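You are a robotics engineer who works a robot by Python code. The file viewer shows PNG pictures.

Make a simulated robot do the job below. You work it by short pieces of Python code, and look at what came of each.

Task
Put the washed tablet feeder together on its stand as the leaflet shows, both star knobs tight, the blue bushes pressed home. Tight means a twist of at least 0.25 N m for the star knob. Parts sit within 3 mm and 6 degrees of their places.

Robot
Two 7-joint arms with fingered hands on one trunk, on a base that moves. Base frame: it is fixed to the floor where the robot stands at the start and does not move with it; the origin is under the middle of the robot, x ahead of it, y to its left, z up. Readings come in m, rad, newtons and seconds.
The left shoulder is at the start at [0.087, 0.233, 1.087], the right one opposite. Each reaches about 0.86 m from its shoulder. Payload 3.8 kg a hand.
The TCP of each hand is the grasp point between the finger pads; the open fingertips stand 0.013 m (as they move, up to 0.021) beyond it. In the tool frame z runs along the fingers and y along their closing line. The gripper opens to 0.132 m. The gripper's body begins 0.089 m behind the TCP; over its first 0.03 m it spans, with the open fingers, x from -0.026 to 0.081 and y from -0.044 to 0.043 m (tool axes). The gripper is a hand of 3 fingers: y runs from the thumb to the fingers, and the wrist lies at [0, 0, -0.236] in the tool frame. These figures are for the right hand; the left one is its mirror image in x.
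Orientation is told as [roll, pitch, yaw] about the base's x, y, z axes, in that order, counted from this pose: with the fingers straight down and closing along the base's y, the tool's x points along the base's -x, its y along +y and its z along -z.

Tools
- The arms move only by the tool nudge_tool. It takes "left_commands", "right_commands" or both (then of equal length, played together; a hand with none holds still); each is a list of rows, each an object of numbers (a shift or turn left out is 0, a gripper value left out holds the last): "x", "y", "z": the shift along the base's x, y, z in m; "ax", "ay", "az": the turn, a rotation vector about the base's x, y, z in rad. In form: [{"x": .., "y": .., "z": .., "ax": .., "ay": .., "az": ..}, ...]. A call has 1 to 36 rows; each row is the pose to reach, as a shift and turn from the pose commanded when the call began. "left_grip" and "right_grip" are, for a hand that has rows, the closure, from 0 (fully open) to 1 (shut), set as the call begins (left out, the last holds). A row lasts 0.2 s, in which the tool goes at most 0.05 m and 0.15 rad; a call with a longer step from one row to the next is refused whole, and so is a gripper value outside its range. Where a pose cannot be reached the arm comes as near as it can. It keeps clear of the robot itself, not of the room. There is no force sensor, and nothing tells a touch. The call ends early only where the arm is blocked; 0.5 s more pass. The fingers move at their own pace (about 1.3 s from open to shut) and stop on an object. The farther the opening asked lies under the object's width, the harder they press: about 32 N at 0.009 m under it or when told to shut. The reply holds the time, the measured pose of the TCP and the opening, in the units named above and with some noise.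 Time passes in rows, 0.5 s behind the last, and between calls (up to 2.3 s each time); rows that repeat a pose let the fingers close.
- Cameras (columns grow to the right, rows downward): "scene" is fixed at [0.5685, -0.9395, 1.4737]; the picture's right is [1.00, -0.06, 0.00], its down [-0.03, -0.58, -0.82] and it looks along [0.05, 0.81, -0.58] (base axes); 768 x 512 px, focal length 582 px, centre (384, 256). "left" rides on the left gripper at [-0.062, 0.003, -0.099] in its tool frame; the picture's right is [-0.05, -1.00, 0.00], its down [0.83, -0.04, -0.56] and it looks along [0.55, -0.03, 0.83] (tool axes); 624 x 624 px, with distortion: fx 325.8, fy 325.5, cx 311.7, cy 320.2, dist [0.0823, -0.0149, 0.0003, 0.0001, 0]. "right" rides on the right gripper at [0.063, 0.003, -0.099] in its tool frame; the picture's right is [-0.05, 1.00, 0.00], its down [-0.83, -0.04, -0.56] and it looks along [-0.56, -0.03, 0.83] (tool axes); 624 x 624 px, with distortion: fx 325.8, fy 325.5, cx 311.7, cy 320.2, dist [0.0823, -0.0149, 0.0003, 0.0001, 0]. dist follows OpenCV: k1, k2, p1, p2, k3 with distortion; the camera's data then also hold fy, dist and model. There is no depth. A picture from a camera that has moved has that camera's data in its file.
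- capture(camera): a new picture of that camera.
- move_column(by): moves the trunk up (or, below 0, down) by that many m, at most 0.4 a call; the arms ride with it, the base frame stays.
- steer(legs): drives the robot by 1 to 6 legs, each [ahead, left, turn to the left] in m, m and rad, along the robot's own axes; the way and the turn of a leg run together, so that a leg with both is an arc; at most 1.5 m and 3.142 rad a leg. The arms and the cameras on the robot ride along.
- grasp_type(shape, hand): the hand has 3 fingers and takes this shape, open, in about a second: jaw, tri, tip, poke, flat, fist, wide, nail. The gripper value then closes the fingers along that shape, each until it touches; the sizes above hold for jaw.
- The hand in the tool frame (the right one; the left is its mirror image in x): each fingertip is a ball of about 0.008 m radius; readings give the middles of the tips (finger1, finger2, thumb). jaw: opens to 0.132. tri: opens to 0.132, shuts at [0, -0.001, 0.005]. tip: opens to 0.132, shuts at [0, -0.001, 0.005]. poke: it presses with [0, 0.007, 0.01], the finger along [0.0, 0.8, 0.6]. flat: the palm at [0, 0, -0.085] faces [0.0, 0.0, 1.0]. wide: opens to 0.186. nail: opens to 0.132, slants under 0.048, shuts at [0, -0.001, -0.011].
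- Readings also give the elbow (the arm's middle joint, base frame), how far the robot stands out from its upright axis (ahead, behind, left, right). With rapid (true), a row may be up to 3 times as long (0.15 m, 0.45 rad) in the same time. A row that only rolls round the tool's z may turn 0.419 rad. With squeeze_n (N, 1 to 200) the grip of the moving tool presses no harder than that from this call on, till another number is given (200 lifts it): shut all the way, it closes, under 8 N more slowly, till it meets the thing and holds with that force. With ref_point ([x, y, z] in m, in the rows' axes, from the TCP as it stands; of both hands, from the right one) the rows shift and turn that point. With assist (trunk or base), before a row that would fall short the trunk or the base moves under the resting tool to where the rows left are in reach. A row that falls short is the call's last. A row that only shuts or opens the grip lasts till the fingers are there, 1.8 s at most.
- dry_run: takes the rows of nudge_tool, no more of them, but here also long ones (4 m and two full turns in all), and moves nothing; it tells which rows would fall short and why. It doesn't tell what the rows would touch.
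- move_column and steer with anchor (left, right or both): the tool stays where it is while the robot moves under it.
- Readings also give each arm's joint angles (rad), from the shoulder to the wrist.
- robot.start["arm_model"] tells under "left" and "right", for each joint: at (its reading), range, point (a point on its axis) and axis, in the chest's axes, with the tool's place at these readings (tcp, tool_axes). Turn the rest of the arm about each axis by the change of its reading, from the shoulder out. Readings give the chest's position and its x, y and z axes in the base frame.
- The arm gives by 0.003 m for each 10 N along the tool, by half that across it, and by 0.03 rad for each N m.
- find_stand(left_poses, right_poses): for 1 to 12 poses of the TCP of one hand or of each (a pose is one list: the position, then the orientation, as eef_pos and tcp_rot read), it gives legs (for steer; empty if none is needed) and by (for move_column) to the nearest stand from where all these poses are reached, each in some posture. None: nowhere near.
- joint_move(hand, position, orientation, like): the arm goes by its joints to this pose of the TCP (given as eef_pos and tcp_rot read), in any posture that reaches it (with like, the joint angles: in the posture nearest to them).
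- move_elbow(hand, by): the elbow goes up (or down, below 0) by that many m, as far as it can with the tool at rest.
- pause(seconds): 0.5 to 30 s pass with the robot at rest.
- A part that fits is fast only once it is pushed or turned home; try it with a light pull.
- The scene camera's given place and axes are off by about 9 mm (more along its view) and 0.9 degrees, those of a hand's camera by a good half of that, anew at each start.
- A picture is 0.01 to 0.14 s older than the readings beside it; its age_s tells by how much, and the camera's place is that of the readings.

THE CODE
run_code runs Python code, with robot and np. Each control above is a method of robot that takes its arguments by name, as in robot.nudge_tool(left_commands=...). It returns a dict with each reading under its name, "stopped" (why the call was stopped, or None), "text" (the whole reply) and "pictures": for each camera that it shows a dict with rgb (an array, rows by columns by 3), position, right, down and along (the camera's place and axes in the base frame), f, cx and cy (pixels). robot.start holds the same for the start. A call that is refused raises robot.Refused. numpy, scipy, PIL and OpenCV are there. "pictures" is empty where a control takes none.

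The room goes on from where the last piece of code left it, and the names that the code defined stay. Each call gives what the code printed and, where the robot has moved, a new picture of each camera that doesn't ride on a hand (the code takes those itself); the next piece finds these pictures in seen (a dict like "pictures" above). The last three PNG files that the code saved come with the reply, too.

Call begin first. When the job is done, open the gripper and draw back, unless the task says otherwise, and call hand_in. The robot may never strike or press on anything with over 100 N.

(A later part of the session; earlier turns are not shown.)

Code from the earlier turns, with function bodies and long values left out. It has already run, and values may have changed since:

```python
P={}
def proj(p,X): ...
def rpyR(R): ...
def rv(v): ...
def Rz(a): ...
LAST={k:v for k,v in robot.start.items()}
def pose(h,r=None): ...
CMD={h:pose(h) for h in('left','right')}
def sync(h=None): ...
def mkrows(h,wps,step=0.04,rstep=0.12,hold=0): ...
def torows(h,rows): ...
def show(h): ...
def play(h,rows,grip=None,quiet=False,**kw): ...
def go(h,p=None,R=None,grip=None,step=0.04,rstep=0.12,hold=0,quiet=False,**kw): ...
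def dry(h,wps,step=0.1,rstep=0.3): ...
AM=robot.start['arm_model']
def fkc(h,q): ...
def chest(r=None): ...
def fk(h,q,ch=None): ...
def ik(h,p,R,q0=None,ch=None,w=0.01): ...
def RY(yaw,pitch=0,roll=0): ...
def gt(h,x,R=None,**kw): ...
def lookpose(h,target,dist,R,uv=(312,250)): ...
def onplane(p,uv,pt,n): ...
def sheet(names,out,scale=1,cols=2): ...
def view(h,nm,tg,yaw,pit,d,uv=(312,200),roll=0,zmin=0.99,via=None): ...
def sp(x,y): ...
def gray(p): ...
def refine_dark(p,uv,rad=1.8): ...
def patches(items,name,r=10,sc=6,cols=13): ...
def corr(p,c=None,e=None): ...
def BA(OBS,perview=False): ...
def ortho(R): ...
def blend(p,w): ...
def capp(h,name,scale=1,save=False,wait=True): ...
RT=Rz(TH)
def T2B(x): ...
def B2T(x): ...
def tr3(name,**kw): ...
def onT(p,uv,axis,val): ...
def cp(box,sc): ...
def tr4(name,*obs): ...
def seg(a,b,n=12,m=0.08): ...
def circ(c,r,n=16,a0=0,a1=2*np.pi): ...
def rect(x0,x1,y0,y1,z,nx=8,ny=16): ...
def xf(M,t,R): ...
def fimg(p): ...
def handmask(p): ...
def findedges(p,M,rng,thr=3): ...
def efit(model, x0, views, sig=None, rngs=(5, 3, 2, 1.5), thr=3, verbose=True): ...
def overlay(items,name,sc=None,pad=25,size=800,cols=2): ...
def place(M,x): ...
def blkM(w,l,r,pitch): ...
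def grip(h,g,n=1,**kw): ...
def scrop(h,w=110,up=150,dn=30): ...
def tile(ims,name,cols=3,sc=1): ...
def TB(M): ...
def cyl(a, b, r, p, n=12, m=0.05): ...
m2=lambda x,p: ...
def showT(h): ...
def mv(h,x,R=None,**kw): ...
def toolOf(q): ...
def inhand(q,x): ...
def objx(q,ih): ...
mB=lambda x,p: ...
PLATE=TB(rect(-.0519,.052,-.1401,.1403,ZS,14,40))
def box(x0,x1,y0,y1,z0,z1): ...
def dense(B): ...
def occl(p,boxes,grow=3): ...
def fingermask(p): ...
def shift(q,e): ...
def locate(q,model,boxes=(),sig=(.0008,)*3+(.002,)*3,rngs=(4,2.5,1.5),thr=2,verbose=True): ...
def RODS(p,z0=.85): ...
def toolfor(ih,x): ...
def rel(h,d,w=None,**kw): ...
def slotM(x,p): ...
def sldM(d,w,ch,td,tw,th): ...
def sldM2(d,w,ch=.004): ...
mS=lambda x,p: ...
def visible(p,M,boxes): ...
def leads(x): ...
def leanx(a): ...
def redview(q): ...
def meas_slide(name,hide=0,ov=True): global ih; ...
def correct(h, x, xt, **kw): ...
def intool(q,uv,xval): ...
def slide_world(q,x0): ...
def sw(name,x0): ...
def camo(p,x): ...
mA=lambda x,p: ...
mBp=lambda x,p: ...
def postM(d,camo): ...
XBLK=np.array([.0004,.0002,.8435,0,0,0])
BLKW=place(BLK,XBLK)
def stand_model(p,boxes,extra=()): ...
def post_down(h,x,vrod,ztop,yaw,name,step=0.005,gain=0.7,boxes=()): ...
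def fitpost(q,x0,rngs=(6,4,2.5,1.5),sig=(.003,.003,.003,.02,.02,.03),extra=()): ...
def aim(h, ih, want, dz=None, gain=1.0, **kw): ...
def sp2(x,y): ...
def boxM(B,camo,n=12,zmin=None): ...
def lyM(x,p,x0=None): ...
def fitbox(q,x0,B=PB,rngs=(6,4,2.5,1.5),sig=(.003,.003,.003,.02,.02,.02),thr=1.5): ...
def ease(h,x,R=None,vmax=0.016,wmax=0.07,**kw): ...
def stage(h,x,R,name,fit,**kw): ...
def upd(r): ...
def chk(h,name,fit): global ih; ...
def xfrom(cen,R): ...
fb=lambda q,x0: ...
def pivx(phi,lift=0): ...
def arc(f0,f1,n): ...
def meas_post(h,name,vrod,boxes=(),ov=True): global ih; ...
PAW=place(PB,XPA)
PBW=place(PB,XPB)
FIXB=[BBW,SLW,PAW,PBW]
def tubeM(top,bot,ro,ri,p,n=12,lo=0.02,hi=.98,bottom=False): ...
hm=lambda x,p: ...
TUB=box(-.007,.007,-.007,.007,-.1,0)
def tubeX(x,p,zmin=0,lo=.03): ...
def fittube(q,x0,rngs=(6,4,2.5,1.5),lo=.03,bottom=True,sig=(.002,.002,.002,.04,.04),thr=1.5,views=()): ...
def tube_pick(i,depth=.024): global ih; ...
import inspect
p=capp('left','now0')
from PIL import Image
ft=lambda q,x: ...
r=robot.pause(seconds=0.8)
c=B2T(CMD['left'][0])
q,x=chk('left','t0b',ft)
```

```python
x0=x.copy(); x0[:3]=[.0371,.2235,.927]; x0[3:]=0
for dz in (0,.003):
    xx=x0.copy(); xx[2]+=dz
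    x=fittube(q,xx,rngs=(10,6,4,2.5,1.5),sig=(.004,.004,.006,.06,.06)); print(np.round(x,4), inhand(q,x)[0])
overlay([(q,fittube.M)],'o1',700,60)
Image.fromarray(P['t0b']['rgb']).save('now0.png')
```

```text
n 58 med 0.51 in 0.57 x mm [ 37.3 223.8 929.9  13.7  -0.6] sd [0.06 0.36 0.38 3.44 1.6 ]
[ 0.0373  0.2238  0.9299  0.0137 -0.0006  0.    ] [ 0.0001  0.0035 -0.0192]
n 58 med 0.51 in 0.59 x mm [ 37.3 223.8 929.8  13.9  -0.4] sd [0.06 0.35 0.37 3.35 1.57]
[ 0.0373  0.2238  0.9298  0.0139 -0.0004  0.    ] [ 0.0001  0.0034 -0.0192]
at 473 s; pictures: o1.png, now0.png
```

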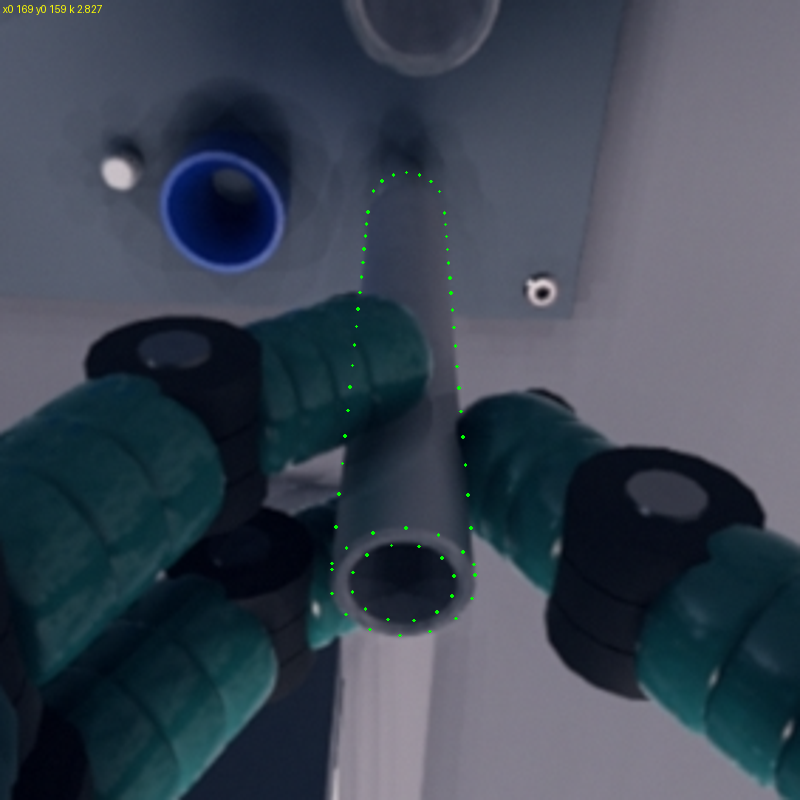

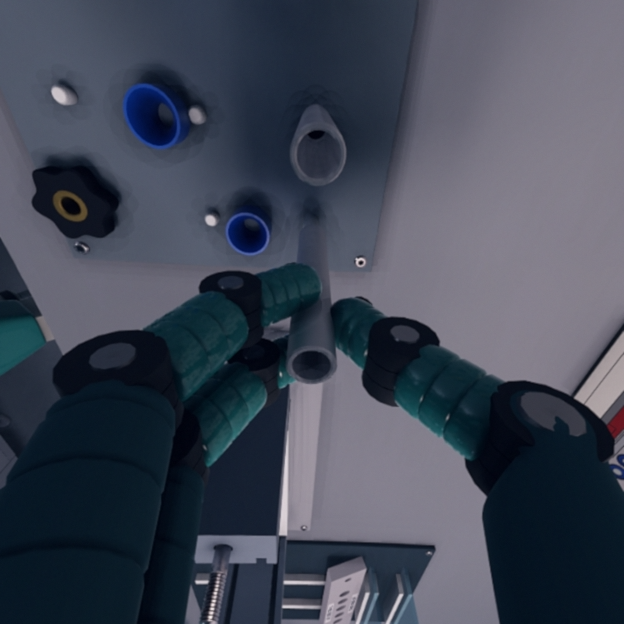

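```python
ih=inhand(q,x)
ims=[]
for sh in ('tri','tip'):
    r=robot.grasp_type(shape=sh,hand='right'); upd(r); print(sh,'open',LAST['right_fingertips'])
    for g in (.8,.9,1.0):
        grip('right',g,n=3); r=robot.pause(seconds=.5); upd(r); print(sh,g,LAST['right_finger_gap'],LAST['right_fingertips'])
        if g==.9: ims.append(capp('right','sh'+sh)['rgb'])
r=robot.grasp_type(shape='jaw',hand='right'); upd(r)
Image.fromarray(np.hstack(ims)).save('o2.png')
q,x=chk('left','t0c',ft); print(np.round(x,4), LAST['left_fingertips'])
```

```text
tri open [[0.0123, 0.0742, 0.0048], [-0.0117, 0.074, 0.005], [0.0001, -0.075, 0.0036]]
tri 0.8 0.0271 [[0.0115, 0.0206, 0.0046], [-0.0125, 0.0214, 0.0054], [0.0003, -0.0222, 0.0038]]
tri 0.9 0.0134 [[0.0123, 0.0139, 0.0051], [-0.0113, 0.016, 0.005], [0.0, -0.0167, 0.0036]]
tri 1.0 0.0002 [[0.0123, -0.0001, 0.0029], [-0.0119, -0.0016, 0.002], [-0.0003, 0.0015, -0.0002]]
tip open [[0.0121, 0.065, 0.0085], [-0.0125, 0.0688, 0.0076], [-0.0002, -0.0704, 0.007]]
tip 0.8 0.0266 [[0.0116, 0.0213, 0.0048], [-0.012, 0.0207, 0.0049], [0.0, -0.0231, 0.0028]]
tip 0.9 0.0137 [[0.012, 0.0135, 0.0048], [-0.0123, 0.0145, 0.005], [-0.0002, -0.016, 0.0034]]
tip 1.0 0.0 [[0.0122, 0.0012, 0.002], [-0.0123, -0.0028, 0.0032], [0.0004, 0.0021, 0.0]]
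n 57 med 0.39 in 0.6 x mm [ 37.1 223.7 929.9  16.3  -2.5] sd [0.07 0.34 0.37 2.75 1.32]
t0c ih [  0.2   3.6 -19.3] turned [ 2.  -2.6  0.8] gap 0.0044 chest z 1.0825
[ 0.0371  0.2237  0.9299  0.0163 -0.0025  0.    ] [[-0.0117, 0.0077, 0.0047], [0.0119, 0.0032, 0.0042], [0.0007, -0.0101, 0.0028]]
at 494 s; pictures: scene, o2.png
```

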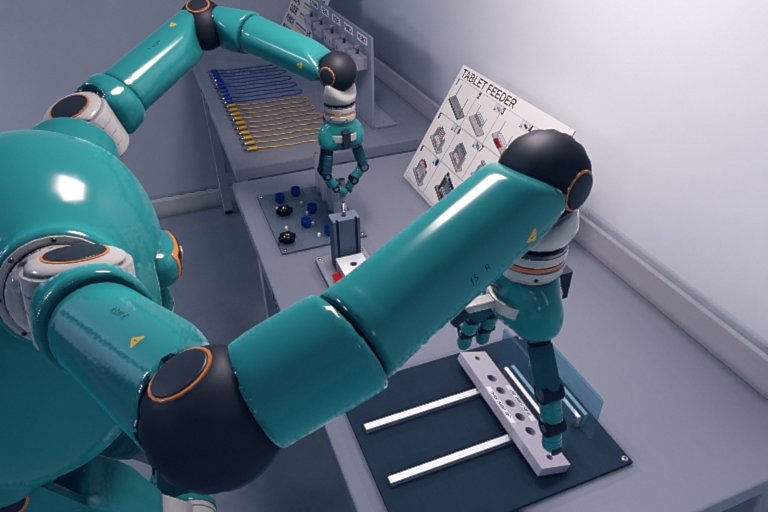

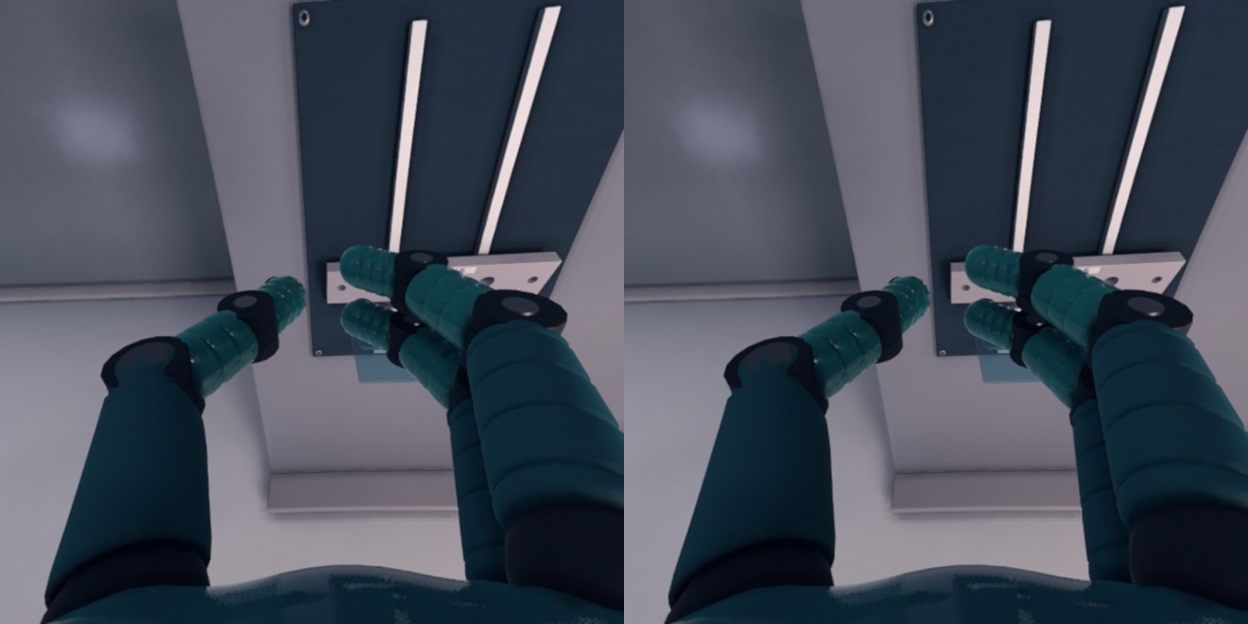

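```python
def ftw(q,x):
    # wide search, several starts along the axis
    best=None
    for dz in (0,-.003,-.006,.003):
        xx=x.copy(); xx[2]+=dz
        import io,contextlib
        buf=io.StringIO()
        with contextlib.redirect_stdout(buf): xf_=fittube(q,xx,rngs=(7,4,2.5,1.5),sig=(.003,.003,.004,.05,.05))
        M=fittube.M; E,nn,ok=findedges(q,M,1.5,1.5); d=np.abs(((proj(q,M[:,:3])-E)*nn).sum(1))
        sc=np.sum(ok&(d<.8))+2*np.sum((ok&(d<.8))[:26])
        if best is None or sc>best[0]: best=(sc,xf_,M,buf.getvalue().strip())
    fittube.M=best[2]; print('  sc',best[0],best[3]); return best[1]
ease('left',(.065,.20,.935),vmax=.012)
q,x=chk('left','t0d',ftw)
ease('left',(.07,.06,.937),vmax=.02)
q,x=chk('left','t0e',ftw); print(np.round(x,4))
overlay([(q,fittube.M)],'o1',700,60)
Image.fromarray(P['t0e']['rgb']).save('now0.png')
```

```text
left T [0.0665 0.1987 0.9345] cmd [0.065 0.2   0.935] rot err [-0.007  0.002 -0.001] gap 0.0046 tips [[-11.7, 7.7, 4.7], [11.9, 3.2, 4.2], [0.7, -10.1, 2.8]]
  sc 76 n 59 med 0.15 in 0.71 x mm [ 61.6 198.2 953.5  20.7 -32.9] sd [0.06 0.33 0.38 2.49 0.95]
t0d ih [  0.9   4.2 -18.8] turned [30.6 -4.   0.4] gap 0.0046 chest z 1.0825
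left T [0.0701 0.0586 0.9372] cmd [0.07  0.06  0.937] rot err [-0.004  0.002 -0.001] gap 0.0046 tips [[-11.7, 7.7, 4.7], [11.9, 3.2, 4.2], [0.7, -10.1, 2.8]]
  sc 81 n 59 med 0.18 in 0.73 x mm [ 65.9  58.4 956.   22.8 -35.5] sd [0.05 0.28 0.31 2.24 0.99]
t0e ih [  1.    4.3 -18.8] turned [ 2.2 -1.6 -0.8] gap 0.0046 chest z 1.0815
[ 0.0659  0.0584  0.956   0.0228 -0.0355  0.    ]
at 499 s; pictures: scene, o1.png, now0.png
```

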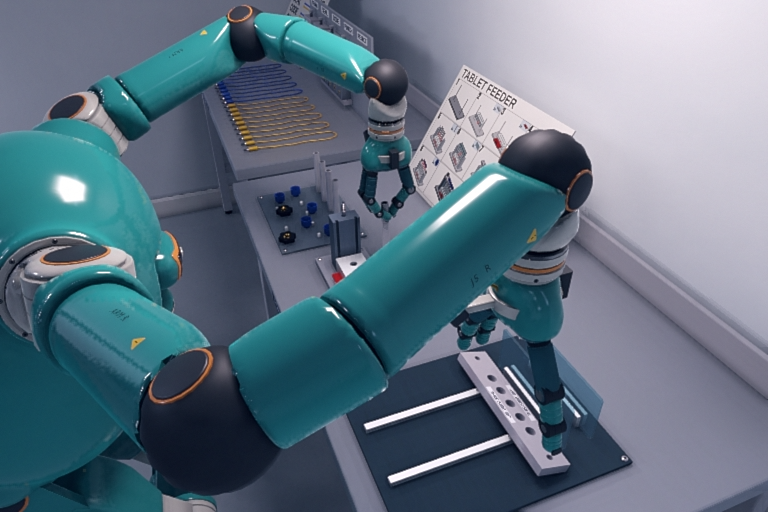

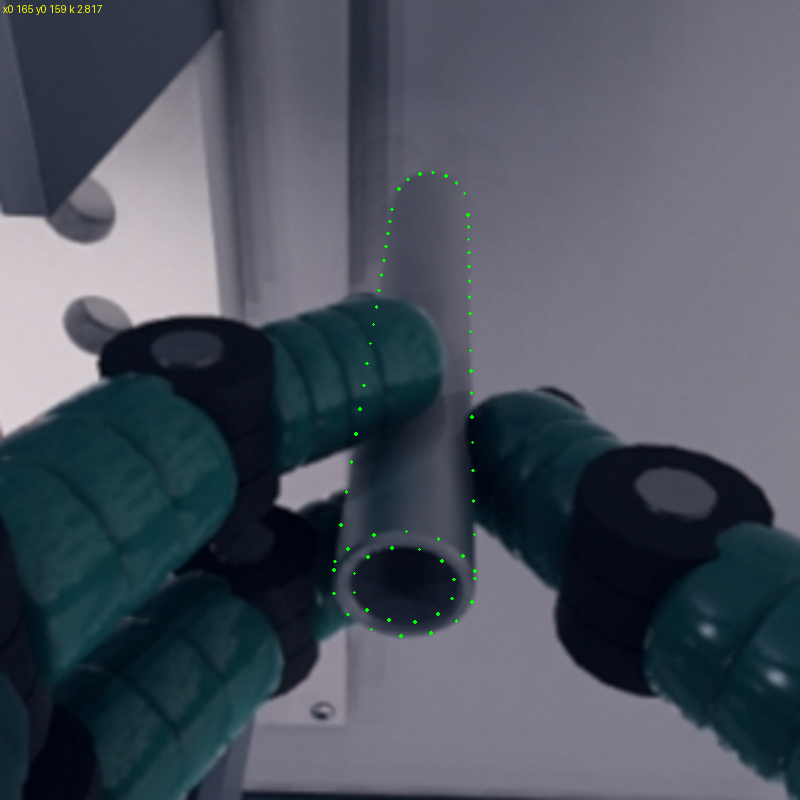

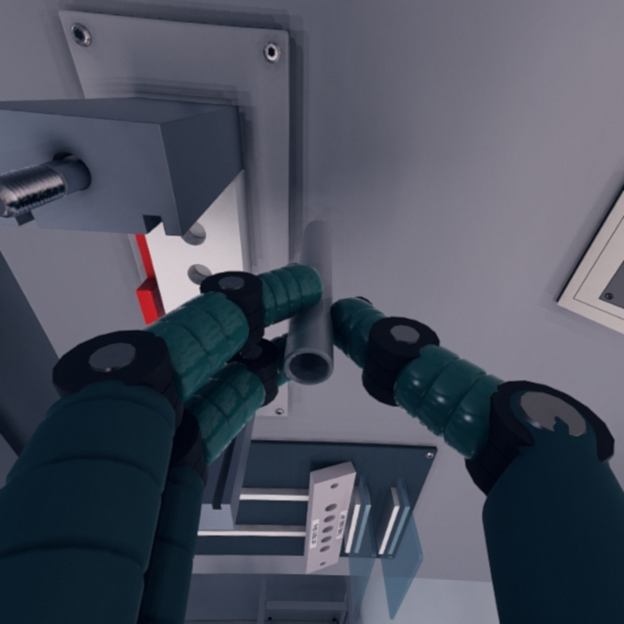

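```python
print(B2T(np.array(LAST['chest position'])), [k for k in LAST])
print(LAST['right_joints'] if 'right_joints' in LAST else None)
```

```text
[-0.4369  0.0108  1.0815] ['stopped', 'text', 'time', 'left_eef_pos', 'left_tcp_rot', 'left_finger_gap', 'left_shape', 'left_fingertips', 'left_joint angles', 'left_elbow', 'right_eef_pos', 'right_tcp_rot', 'right_finger_gap', 'right_shape', 'right_fingertips', 'right_joint angles', 'right_elbow', 'trunk travel left (down, up)', 'robot x, y, heading', 'stands out', 'chest position', 'chest axes', 'pictures', 'arm_model', "left joints allow a turn about the tool's z of", "right joints allow a turn about the tool's z of"]
None
at 499 s; pictures: none, as the robot has not moved
```

```python
Ro=RY(15,-15); xo=np.array([-.135,-.06,.875])
w=[(T2B((-.13,-.30,1.0)),RY(10,-5)),(T2B((-.14,-.12,.93)),Ro),(T2B(xo),Ro)]
t=dry('right',w); print(t[:500])
if t.startswith('every'):
    play('right',mkrows('right',w,hold=2),grip=0); showT('right')
    p=capp('right','ob0'); Image.fromarray(p['rgb']).save('now0.png')
    q,x=chk('left','t0f',ftw)
```

```text
right hand would fall short: row 5, 6 (row 5: joint 4, 6 at its end (1 is at the shoulder); short by 0.098 m and 0.105 rad; another posture of the arm reaches the last pose; with assist the robot looks for a place from which the rows are in reach)
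right fingertips at the last pose, as now bent (base frame): [[0.423, -0.14, 0.866], [0.443, -0.128, 0.872], [0.513, -0.26, 0.87]]
at 499 s; pictures: scene
```

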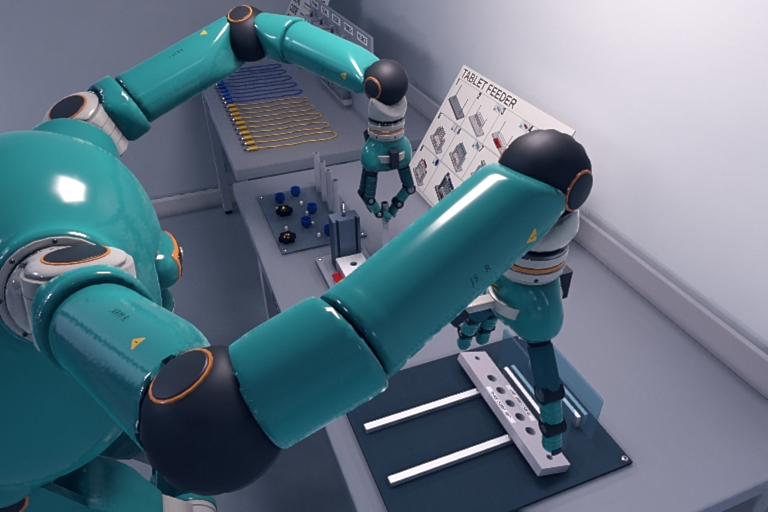

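```python
print(LAST['right_joint angles'], AM['right']['range'])
for yaw,pit,rol,xo in [(15,0,0,(-.135,-.06,.875)),(25,0,10,(-.135,-.08,.875)),(25,-5,20,(-.135,-.08,.875)),(20,-10,30,(-.135,-.06,.875)),(0,-10,30,(-.135,-.03,.875)),(30,-15,20,(-.12,-.10,.875)),(30,-15,0,(-.12,-.10,.875)),(0,-15,45,(-.125,-.02,.875))]:
    Ro=RY(yaw,pit,rol)
    w=[(T2B((-.08,-.30,1.0)),RY(yaw/2,pit/2,rol/2)),(T2B((-.13,-.16,.94)),Ro),(T2B(xo),Ro)]
    print(yaw,pit,rol,xo,dry('right',w)[:200].split('\n')[0], 'wrist',np.round(B2T(T2B(xo)-Ro[:,2]*.236),3))
```

```text
[1.906, 1.742, -1.107, 1.546, 1.824, -1.859, -1.25] [[-1.15192, 2.96706], [-0.40143, 2.56563], [-2.56563, 2.56563], [0.03491, 2.51327], [-2.86234, 2.86234], [-2.00713, 2.00713], [-3.00197, 3.00197]]
15 0 0 (-0.135, -0.06, 0.875) every row is in reach wrist [-0.135 -0.06   1.111]
25 0 10 (-0.135, -0.08, 0.875) every row is in reach wrist [-0.118 -0.117  1.107]
25 -5 20 (-0.135, -0.08, 0.875) every row is in reach wrist [-0.118 -0.161  1.096]
20 -10 30 (-0.135, -0.06, 0.875) every row is in reach wrist [-0.128 -0.183  1.076]
0 -10 30 (-0.135, -0.03, 0.875) right hand would fall short: row 5, 6 (row 5: joint 4 at its end (1 is at the shoulder); short by 0.067 m and 0.0 rad; another posture of the arm reaches the last pose; with assist the robot looks for wrist [-0.17  -0.148  1.076]
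30 -15 20 (-0.12, -0.1, 0.875) every row is in reach wrist [-0.129 -0.199  1.089]
30 -15 0 (-0.12, -0.1, 0.875) right hand would fall short: row 4, 5 (row 4: joint 4, 6 at its end (1 is at the shoulder); short by 0.03 m and 0.052 rad; another posture of the arm reaches the last pose; with assist the robot looks wrist [-0.173 -0.131  1.103]
0 -15 45 (-0.125, -0.02, 0.875) right hand would fall short: row 5 (row 5: joint 4, 5 at its end (1 is at the shoulder); short by 0.037 m and 0.0 rad; another posture of the arm reaches the last pose; with assist the robot looks for wrist [-0.168 -0.187  1.036]
at 499 s; pictures: scene
```

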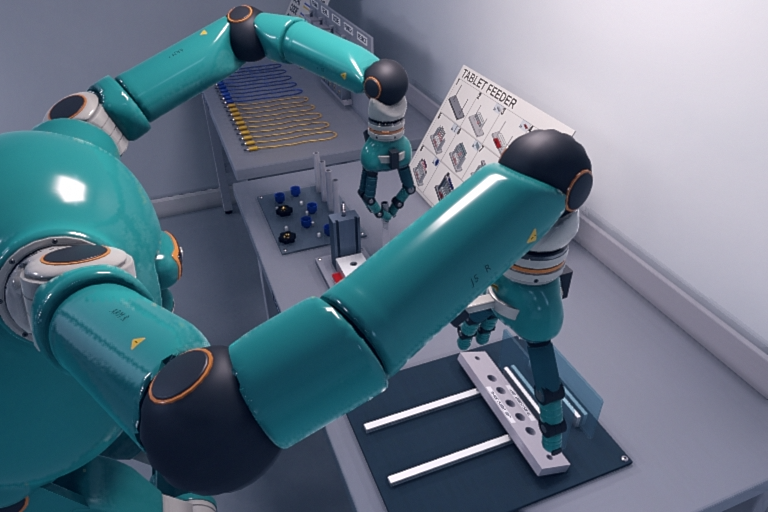

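```python
Ro=RY(20,-10,30); xo=np.array([-.135,-.06,.885])
w=[(T2B((-.08,-.30,1.0)),RY(10,-5,15)),(T2B((-.13,-.16,.95)),Ro),(T2B(xo),Ro)]
t=dry('right',w); print(t[:200])
if t.startswith('every'):
    play('right',mkrows('right',w,hold=2),grip=0); showT('right')
    p=capp('right','ob0'); Image.fromarray(p['rgb']).save('now0.png')
    q,x=chk('left','t0f',ftw)
```

```text
every row is in reach
right fingertips at the last pose, as now bent (base frame): [[0.417, -0.155, 0.914], [0.436, -0.141, 0.918], [0.515, -0.243, 0.844]]
right t 501.8 p [ 0.4728 -0.1945  0.8843] rpy [ 0.522 -0.176  0.651] err mm [ 1.4  2.8 -0.7] rot [-0.    -0.002 -0.002] gap 0.1317 q [1.756, 1.393, -1.248, 2.45, 1.696, -0.911, -0.524]
right T [-0.1328 -0.0577  0.8843] cmd [-0.135 -0.06   0.885] rot err [-0.001 -0.002 -0.002] gap 0.1317 tips [[12.1, 74.3, 4.9], [-12.0, 73.2, 5.0], [0.2, -75.3, 3.8]]
  sc 82 n 58 med 0.21 in 0.72 x mm [ 66.6  58.8 956.1  20.3 -12.3] sd [0.05 0.31 0.35 2.48 1.01]
t0f ih [  0.7   3.7 -19.1] turned [-23.2   2.5   0.1] gap 0.0042 chest z 1.0818
at 503 s; pictures: scene, now0.png
```

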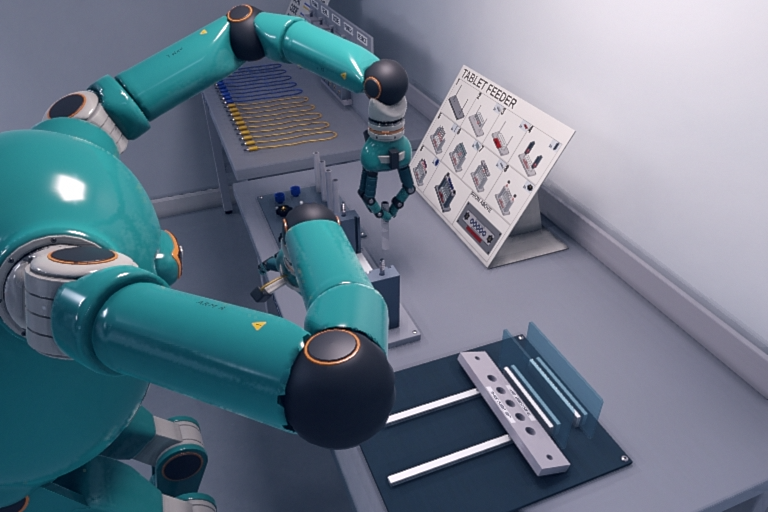

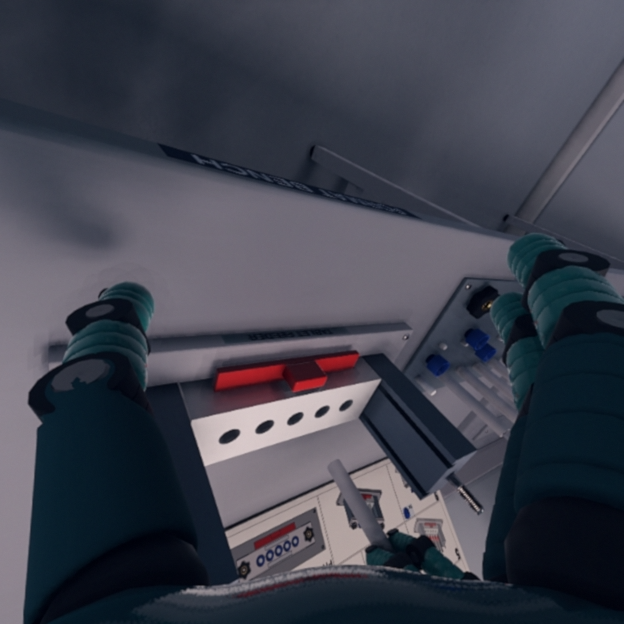

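```python
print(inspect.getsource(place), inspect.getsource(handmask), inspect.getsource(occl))
def tubeat(v,zb,tilt=(0,0)):
    return np.array([XBLK[0],XBLK[1]+v,zb+.1,tilt[0],tilt[1],0])
def toolfor_t(ih,xt,R0):
    # tool pose near R0 that holds the (round) tube upright as xt
    a=R0@ih[1][:,2]; b=RT@rv(xt[3:6])[:,2]; R=rv(np.cross(a,b))@R0
    return B2T(T2B(xt[:3])-R@ih[0]),R
xT,R=toolfor_t(ih,tubeat(-.052,.858),RY(90))
ease('left',(.065,-.03,xT[2]),R,vmax=.02)
ease('left',xT,R,vmax=.015)
r=robot.pause(seconds=.6); upd(r)
q,x=chk('left','t0g',ftw); print(np.round(x,4))
p=capp('right','ob1')
Image.fromarray(np.hstack([P['t0g']['rgb'],p['rgb']])).save('now0.png')
Image.fromarray(P['ob0']['rgb'][290:470,390:540]).resize((750,900),Image.BICUBIC).save('o2.png')
```

```text
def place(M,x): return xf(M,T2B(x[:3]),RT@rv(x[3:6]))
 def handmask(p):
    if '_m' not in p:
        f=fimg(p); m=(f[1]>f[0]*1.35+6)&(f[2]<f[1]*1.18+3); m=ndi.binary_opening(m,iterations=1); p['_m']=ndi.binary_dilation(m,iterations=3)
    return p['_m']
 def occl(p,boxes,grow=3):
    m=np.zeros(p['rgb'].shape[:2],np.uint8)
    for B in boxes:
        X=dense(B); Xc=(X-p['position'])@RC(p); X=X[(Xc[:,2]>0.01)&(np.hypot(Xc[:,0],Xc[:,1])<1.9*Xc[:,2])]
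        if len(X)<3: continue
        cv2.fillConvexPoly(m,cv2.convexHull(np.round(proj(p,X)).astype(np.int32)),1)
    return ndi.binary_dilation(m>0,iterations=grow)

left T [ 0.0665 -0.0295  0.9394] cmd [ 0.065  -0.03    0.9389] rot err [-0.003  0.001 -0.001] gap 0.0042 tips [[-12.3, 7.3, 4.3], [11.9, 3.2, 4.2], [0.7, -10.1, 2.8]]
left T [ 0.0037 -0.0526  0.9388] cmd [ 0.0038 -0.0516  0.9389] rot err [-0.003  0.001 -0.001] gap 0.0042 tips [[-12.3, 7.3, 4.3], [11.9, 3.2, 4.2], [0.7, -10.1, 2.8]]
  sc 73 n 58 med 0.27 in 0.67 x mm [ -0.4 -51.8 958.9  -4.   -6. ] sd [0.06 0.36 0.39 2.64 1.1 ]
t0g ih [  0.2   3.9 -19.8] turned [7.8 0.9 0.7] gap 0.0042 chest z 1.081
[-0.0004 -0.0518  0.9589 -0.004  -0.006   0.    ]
at 509 s; pictures: scene, now0.png, o2.png
```

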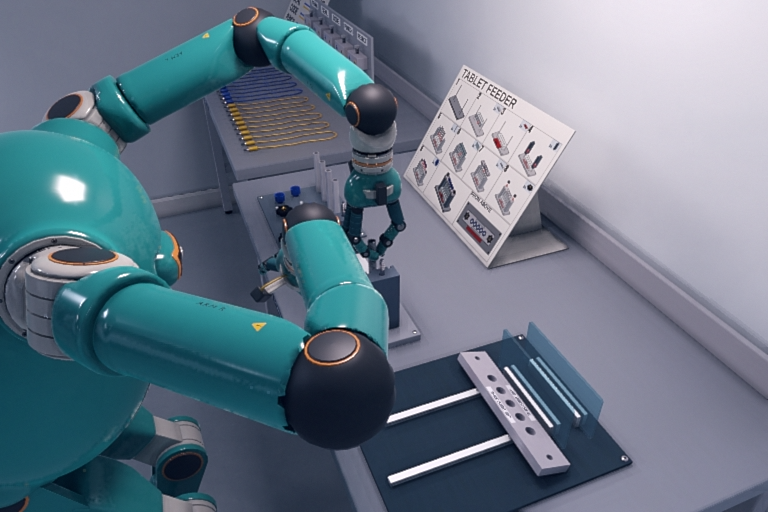

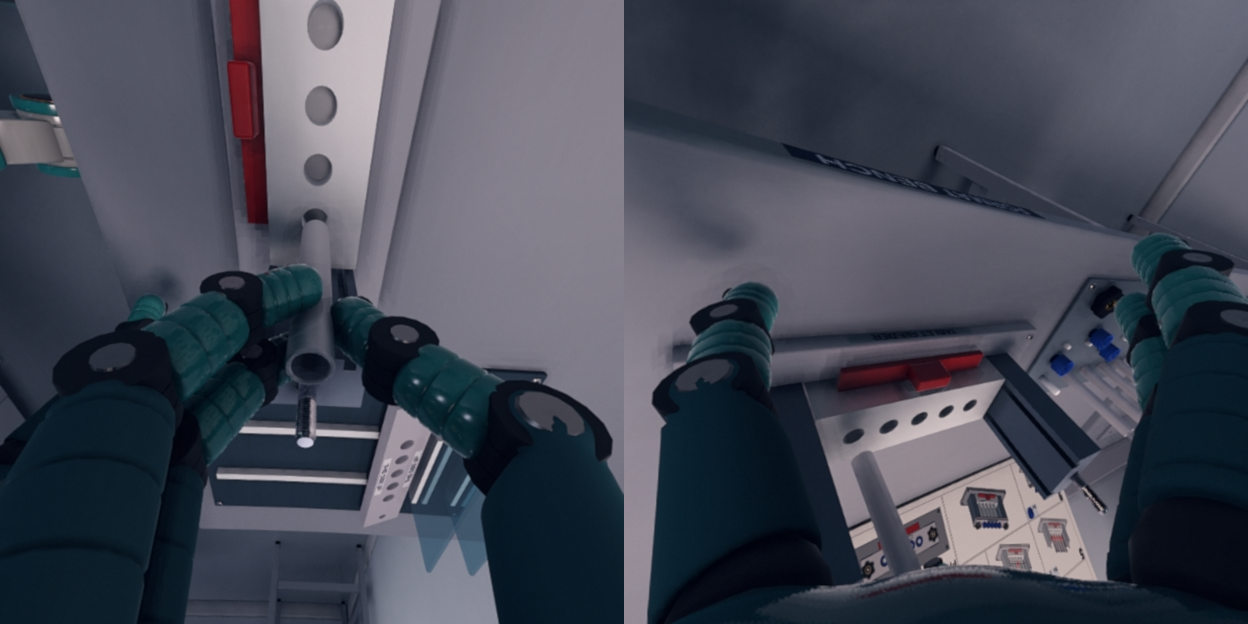

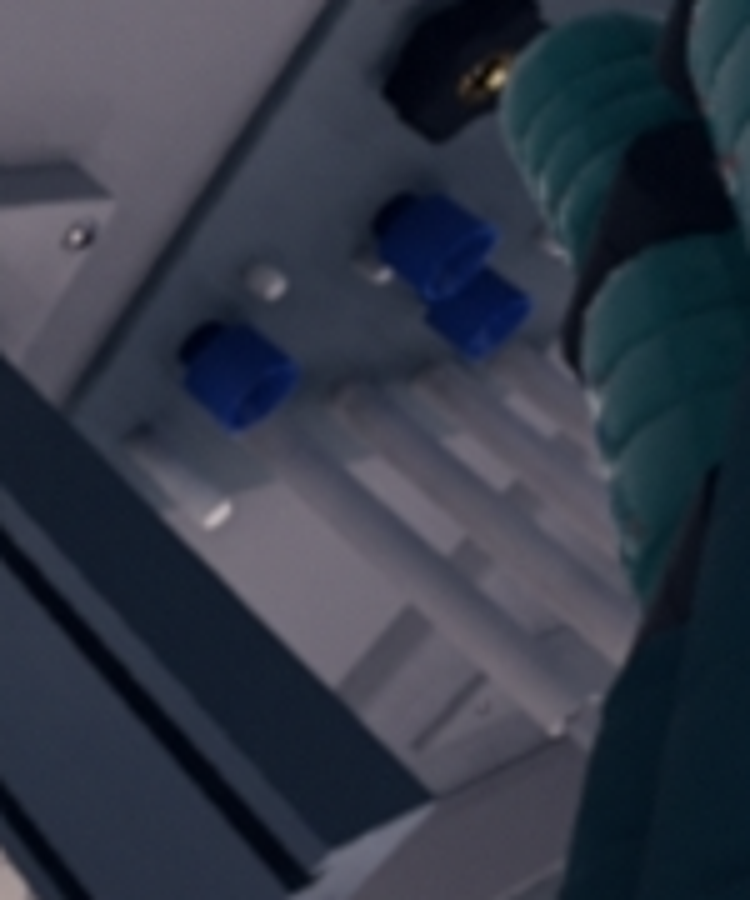

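```python
PLACED=[]   # poses of tubes already in the block
def tube2(ql,qr,x0,verbose=True,rngs=(5,3,2,1.5)):
    tb=[place(TUB,x0)]+[place(TUB,t) for t in PLACED]
    big=[place(TUB*[1.3,1.3,1,1,1,1],x0)]+tb[1:]
    def sm(p):
        return np.vstack([visible(p,PLATE,FIXB+big),visible(p,BLKW,big+[PAW,PBW]),visible(p,BLKW,big+[PAW,PBW])])
    a=locate(ql,sm,big,sig=(.001,)*3+(.003,)*3,rngs=(5,3,2,1.5),verbose=verbose); Ma=locate.M
    b=locate(qr,sm,big,sig=(.001,)*3+(.003,)*3,rngs=(5,3,2,1.5),verbose=verbose); Mb=locate.M
    z=rv(x0[3:6])[:,2]; a0=np.cross([0,0,1],z)[:2]
    def m(x,p):
        t,bt=tubeX(x,p); M=tubeM(t,bt,.007,.005,p,18,.03,.98,True)
        if p['h']=='right': M=tubeM(t,bt,.007,.005,p,18,.03,.6,True)[26:]
        zz=np.array([B2T(k)[2] for k in M[:,:3]])
        return M
    x=efit(m,np.r_[x0[:3],a0],[a,b],rngs=rngs,thr=1.5,sig=(.002,.002,.002,.04,.04),verbose=verbose)
    tube2.ov=[(a,np.vstack([Ma,m(x,a)])),(b,np.vstack([Mb,m(x,b)]))]; tube2.ov2=[(a,m(x,a)),(b,m(x,b))]; tube2.q=(a,b)
    x=np.r_[x,0]; return x
def tbot(x): return x[:3]-.1*rv(x[3:6])[:,2]
x=tube2(q,corr(p),x); print(np.round(x,4),np.round(tbot(x)*1000,2))
overlay(tube2.ov,'o1',700,10)
```

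```text
loc n 191 med 0.1 e [ 0.2  0.2  0.6 -1.4 -2.2  0.4] sd [0.27 0.5  0.18 2.72 1.43 0.87]
loc n 236 med 0.23 e [-2.1  0.7  0.8 -5.2  1.3 -7.7] sd [0.5  0.69 0.66 2.01 2.48 2.73]
n 99 med 0.18 in 0.79 x mm [ -0.  -51.5 959.9  -7.7  -8.1] sd [0.06 0.12 0.12 1.56 1.05]
[-0.     -0.0515  0.9599 -0.0077 -0.0081  0.    ] [  0.8  -52.22 859.93]
at 509 s; pictures: o1.png
```

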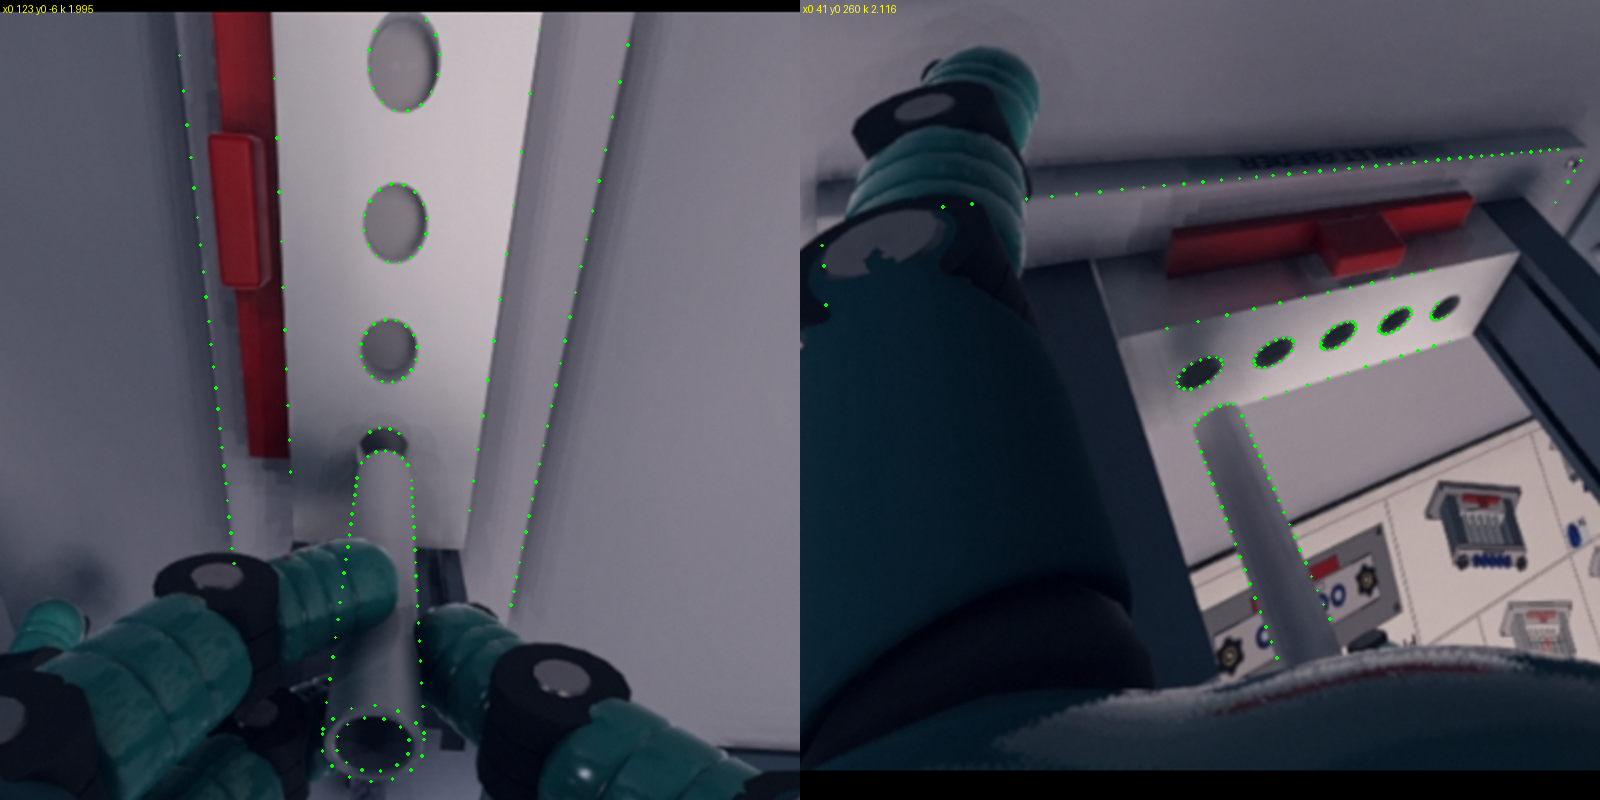

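```python
def tmeas(verbose=False):
    global ih
    r=robot.pause(seconds=.5); upd(r)
    ql=corr(capp('left','tm')); qr=corr(capp('right','tmr'))
    x=fittube(ql,objx(ql,ih),rngs=(6,4,2.5,1.5),sig=(.002,.002,.002,.04,.04)) if verbose else quiet(fittube,ql,objx(ql,ih),rngs=(6,4,2.5,1.5),sig=(.002,.002,.002,.04,.04))
    x=tube2(ql,qr,x,verbose); i2=inhand(tube2.q[0],x); 
    print('bot',np.round(tbot(x)*1000,2),'tilt',np.round(x[3:5]*1000,1),'ih',np.round(i2[0]*1000,1),'gap',LAST['left_finger_gap']); ih=i2; return x
import io,contextlib
def quiet(f,*a,**k):
    with contextlib.redirect_stdout(io.StringIO()): return f(*a,**k)
def tshift(x,v,zb,gain=1.,**kw):
    d=np.array([XBLK[0],XBLK[1]+v,zb])-tbot(x); d[:2]*=gain
    return quiet(rel,'left',d,**kw)
ih=inhand(tube2.q[0],x)
tshift(x,-.052,.8458,step=.004)
x=tmeas()
overlay(tube2.ov2,'o1',700,30)
```

```text
bot [  1.34 -52.56 844.41] tilt [-18.1 -27.2] ih [  0.2   5.  -19.2] gap 0.0029
at 511 s; pictures: scene, o1.png
```

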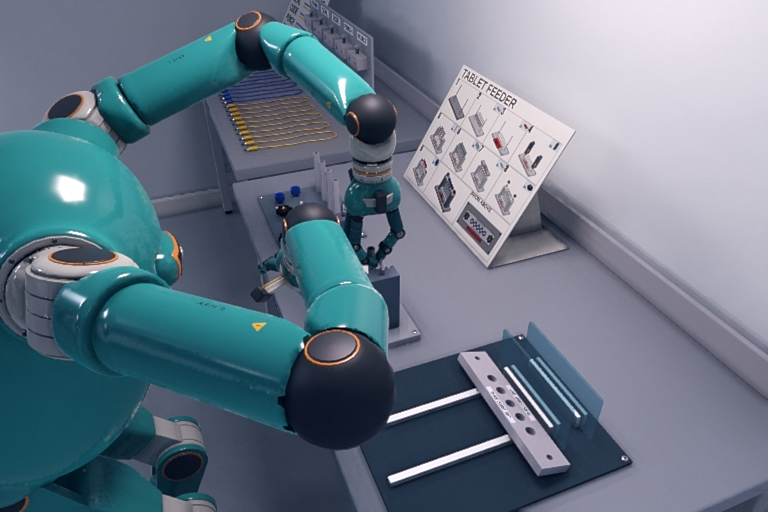

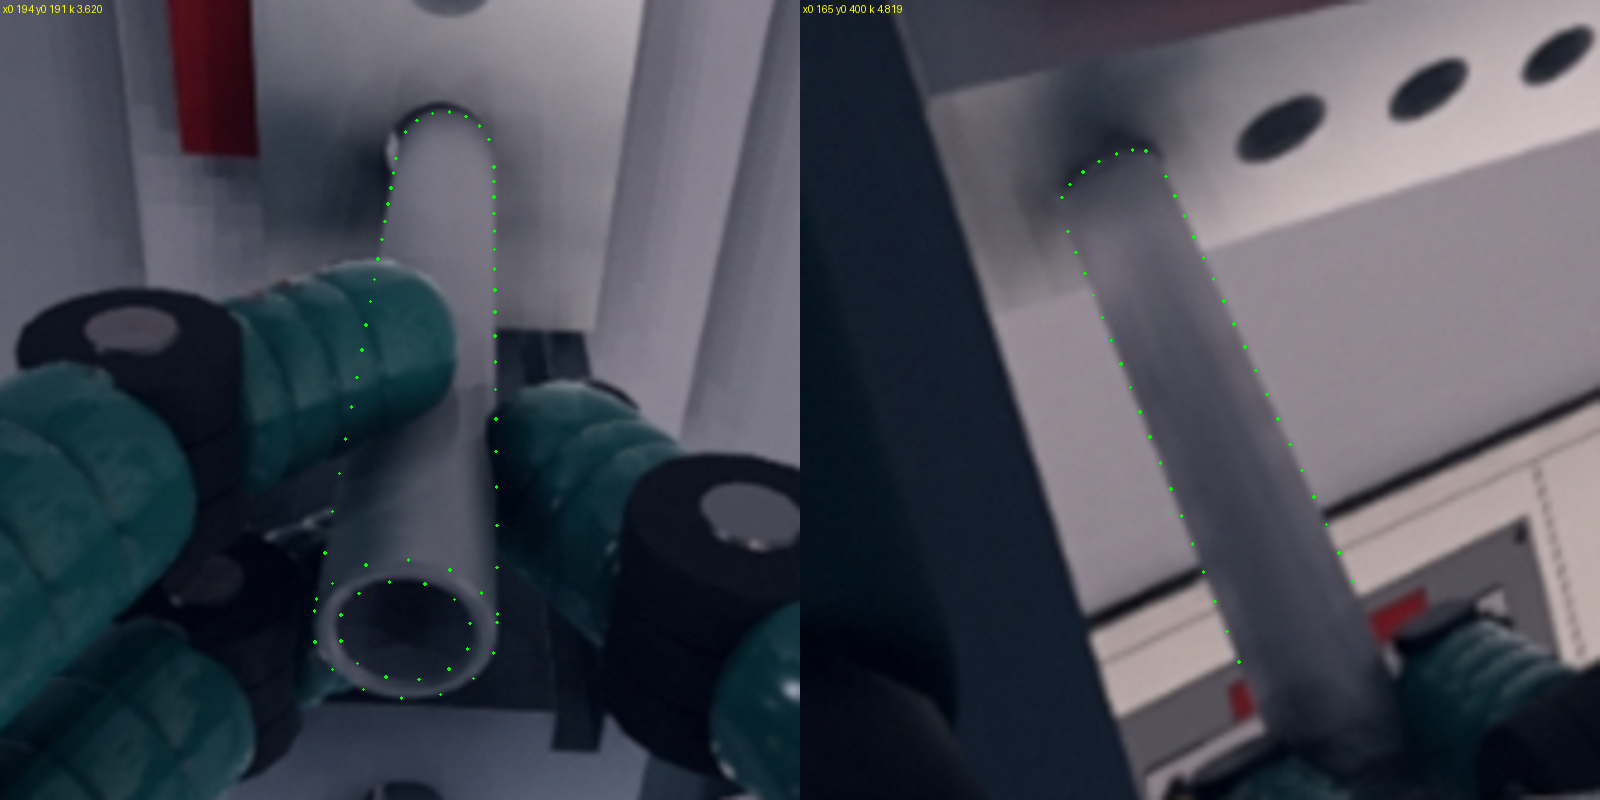

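```python
tshift(x,-.052,.8448,step=.004)
x=tmeas()
e=tbot(x)[:2]-[XBLK[0],XBLK[1]-.052]
if np.linalg.norm(e)<.0006:
    tshift(x,-.052,.839,gain=.7,step=.002)
    x=tmeas()
overlay(tube2.ov2,'o1',700,30)
```

```text
bot [  0.1  -53.04 844.06] tilt [-16.  -28.2] ih [  0.2   5.  -19.1] gap 0.0029
at 514 s; pictures: scene, o1.png
```

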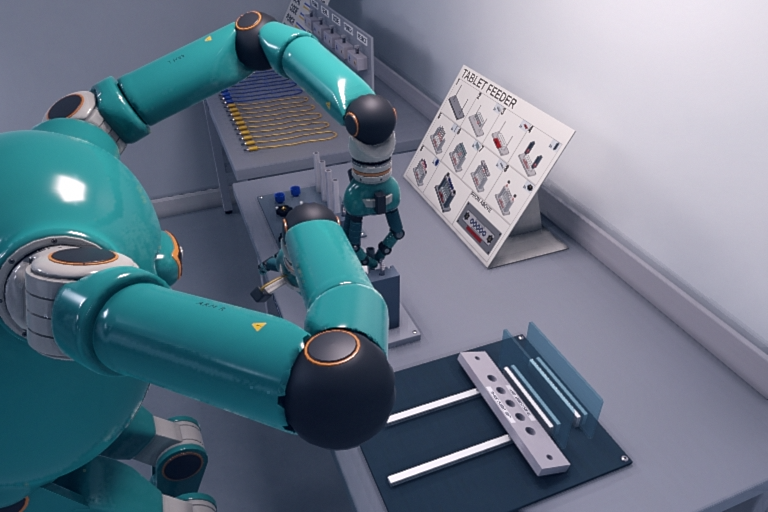

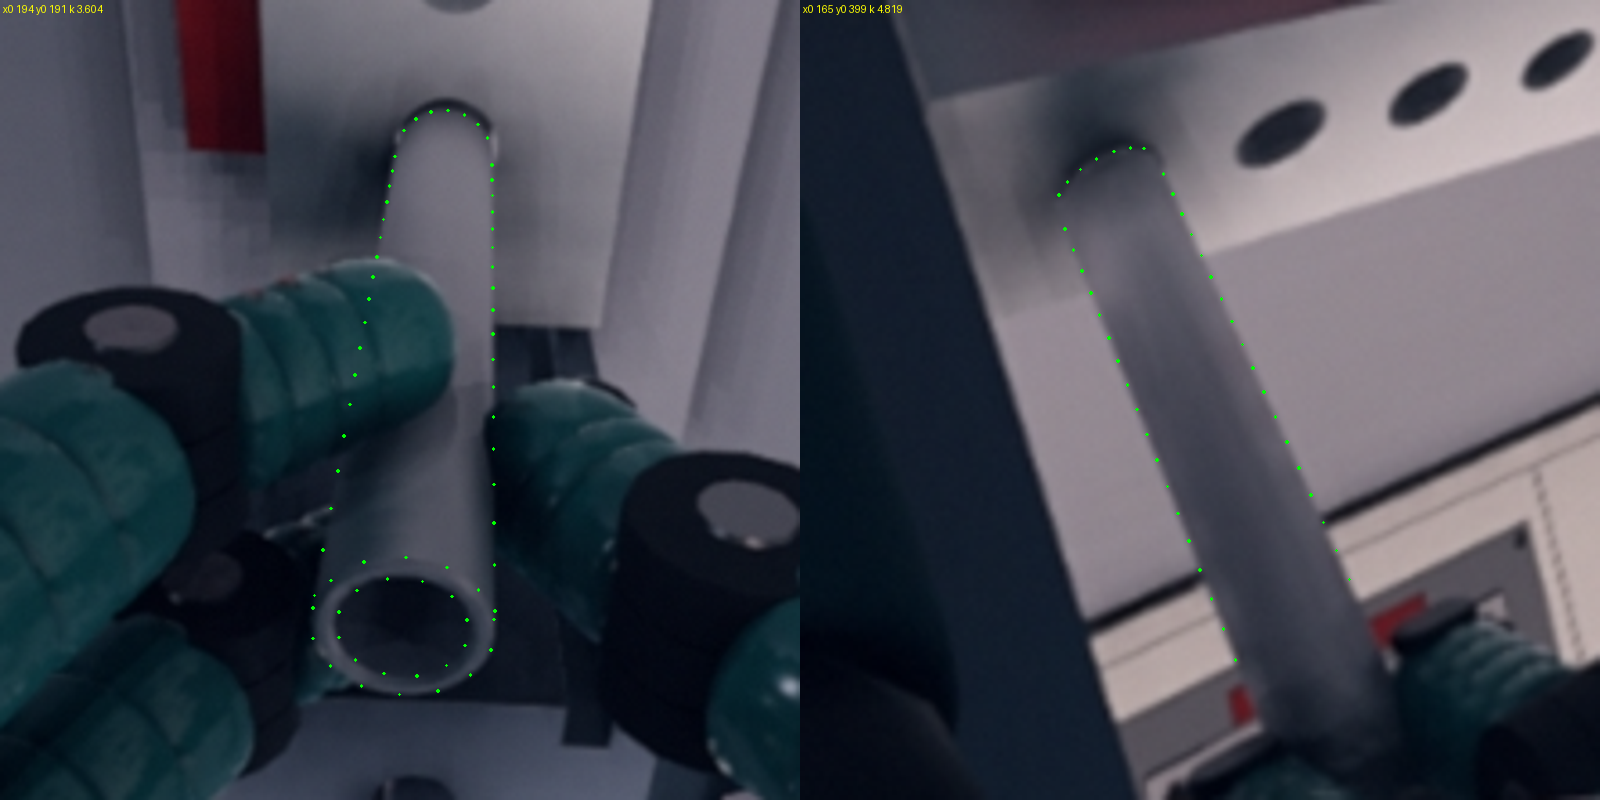

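```python
def tcentre(x,v,z=.8446,tol=.0005,n=6):
    for k in range(n):
        e=tbot(x)[:2]-[XBLK[0],XBLK[1]+v]
        if np.linalg.norm(e)<tol and abs(tbot(x)[2]-z)<.0015: return x,True
        tshift(x,v,z,gain=.8,step=.004); x=tmeas()
    return x,False
x,ok=tcentre(x,-.052)
if ok:
    tshift(x,-.052,.839,gain=.7,step=.002)
    x=tmeas()
overlay(tube2.ov2,'o1',700,30)
```

```text
bot [  0.74 -51.72 845.49] tilt [-21.9 -27.8] ih [ -0.    5.  -19.4] gap 0.0029
bot [  0.39 -51.99 840.09] tilt [-32.1 -14.1] ih [ -0.4   4.4 -19.9] gap 0.0039
at 519 s; pictures: scene, o1.png
```

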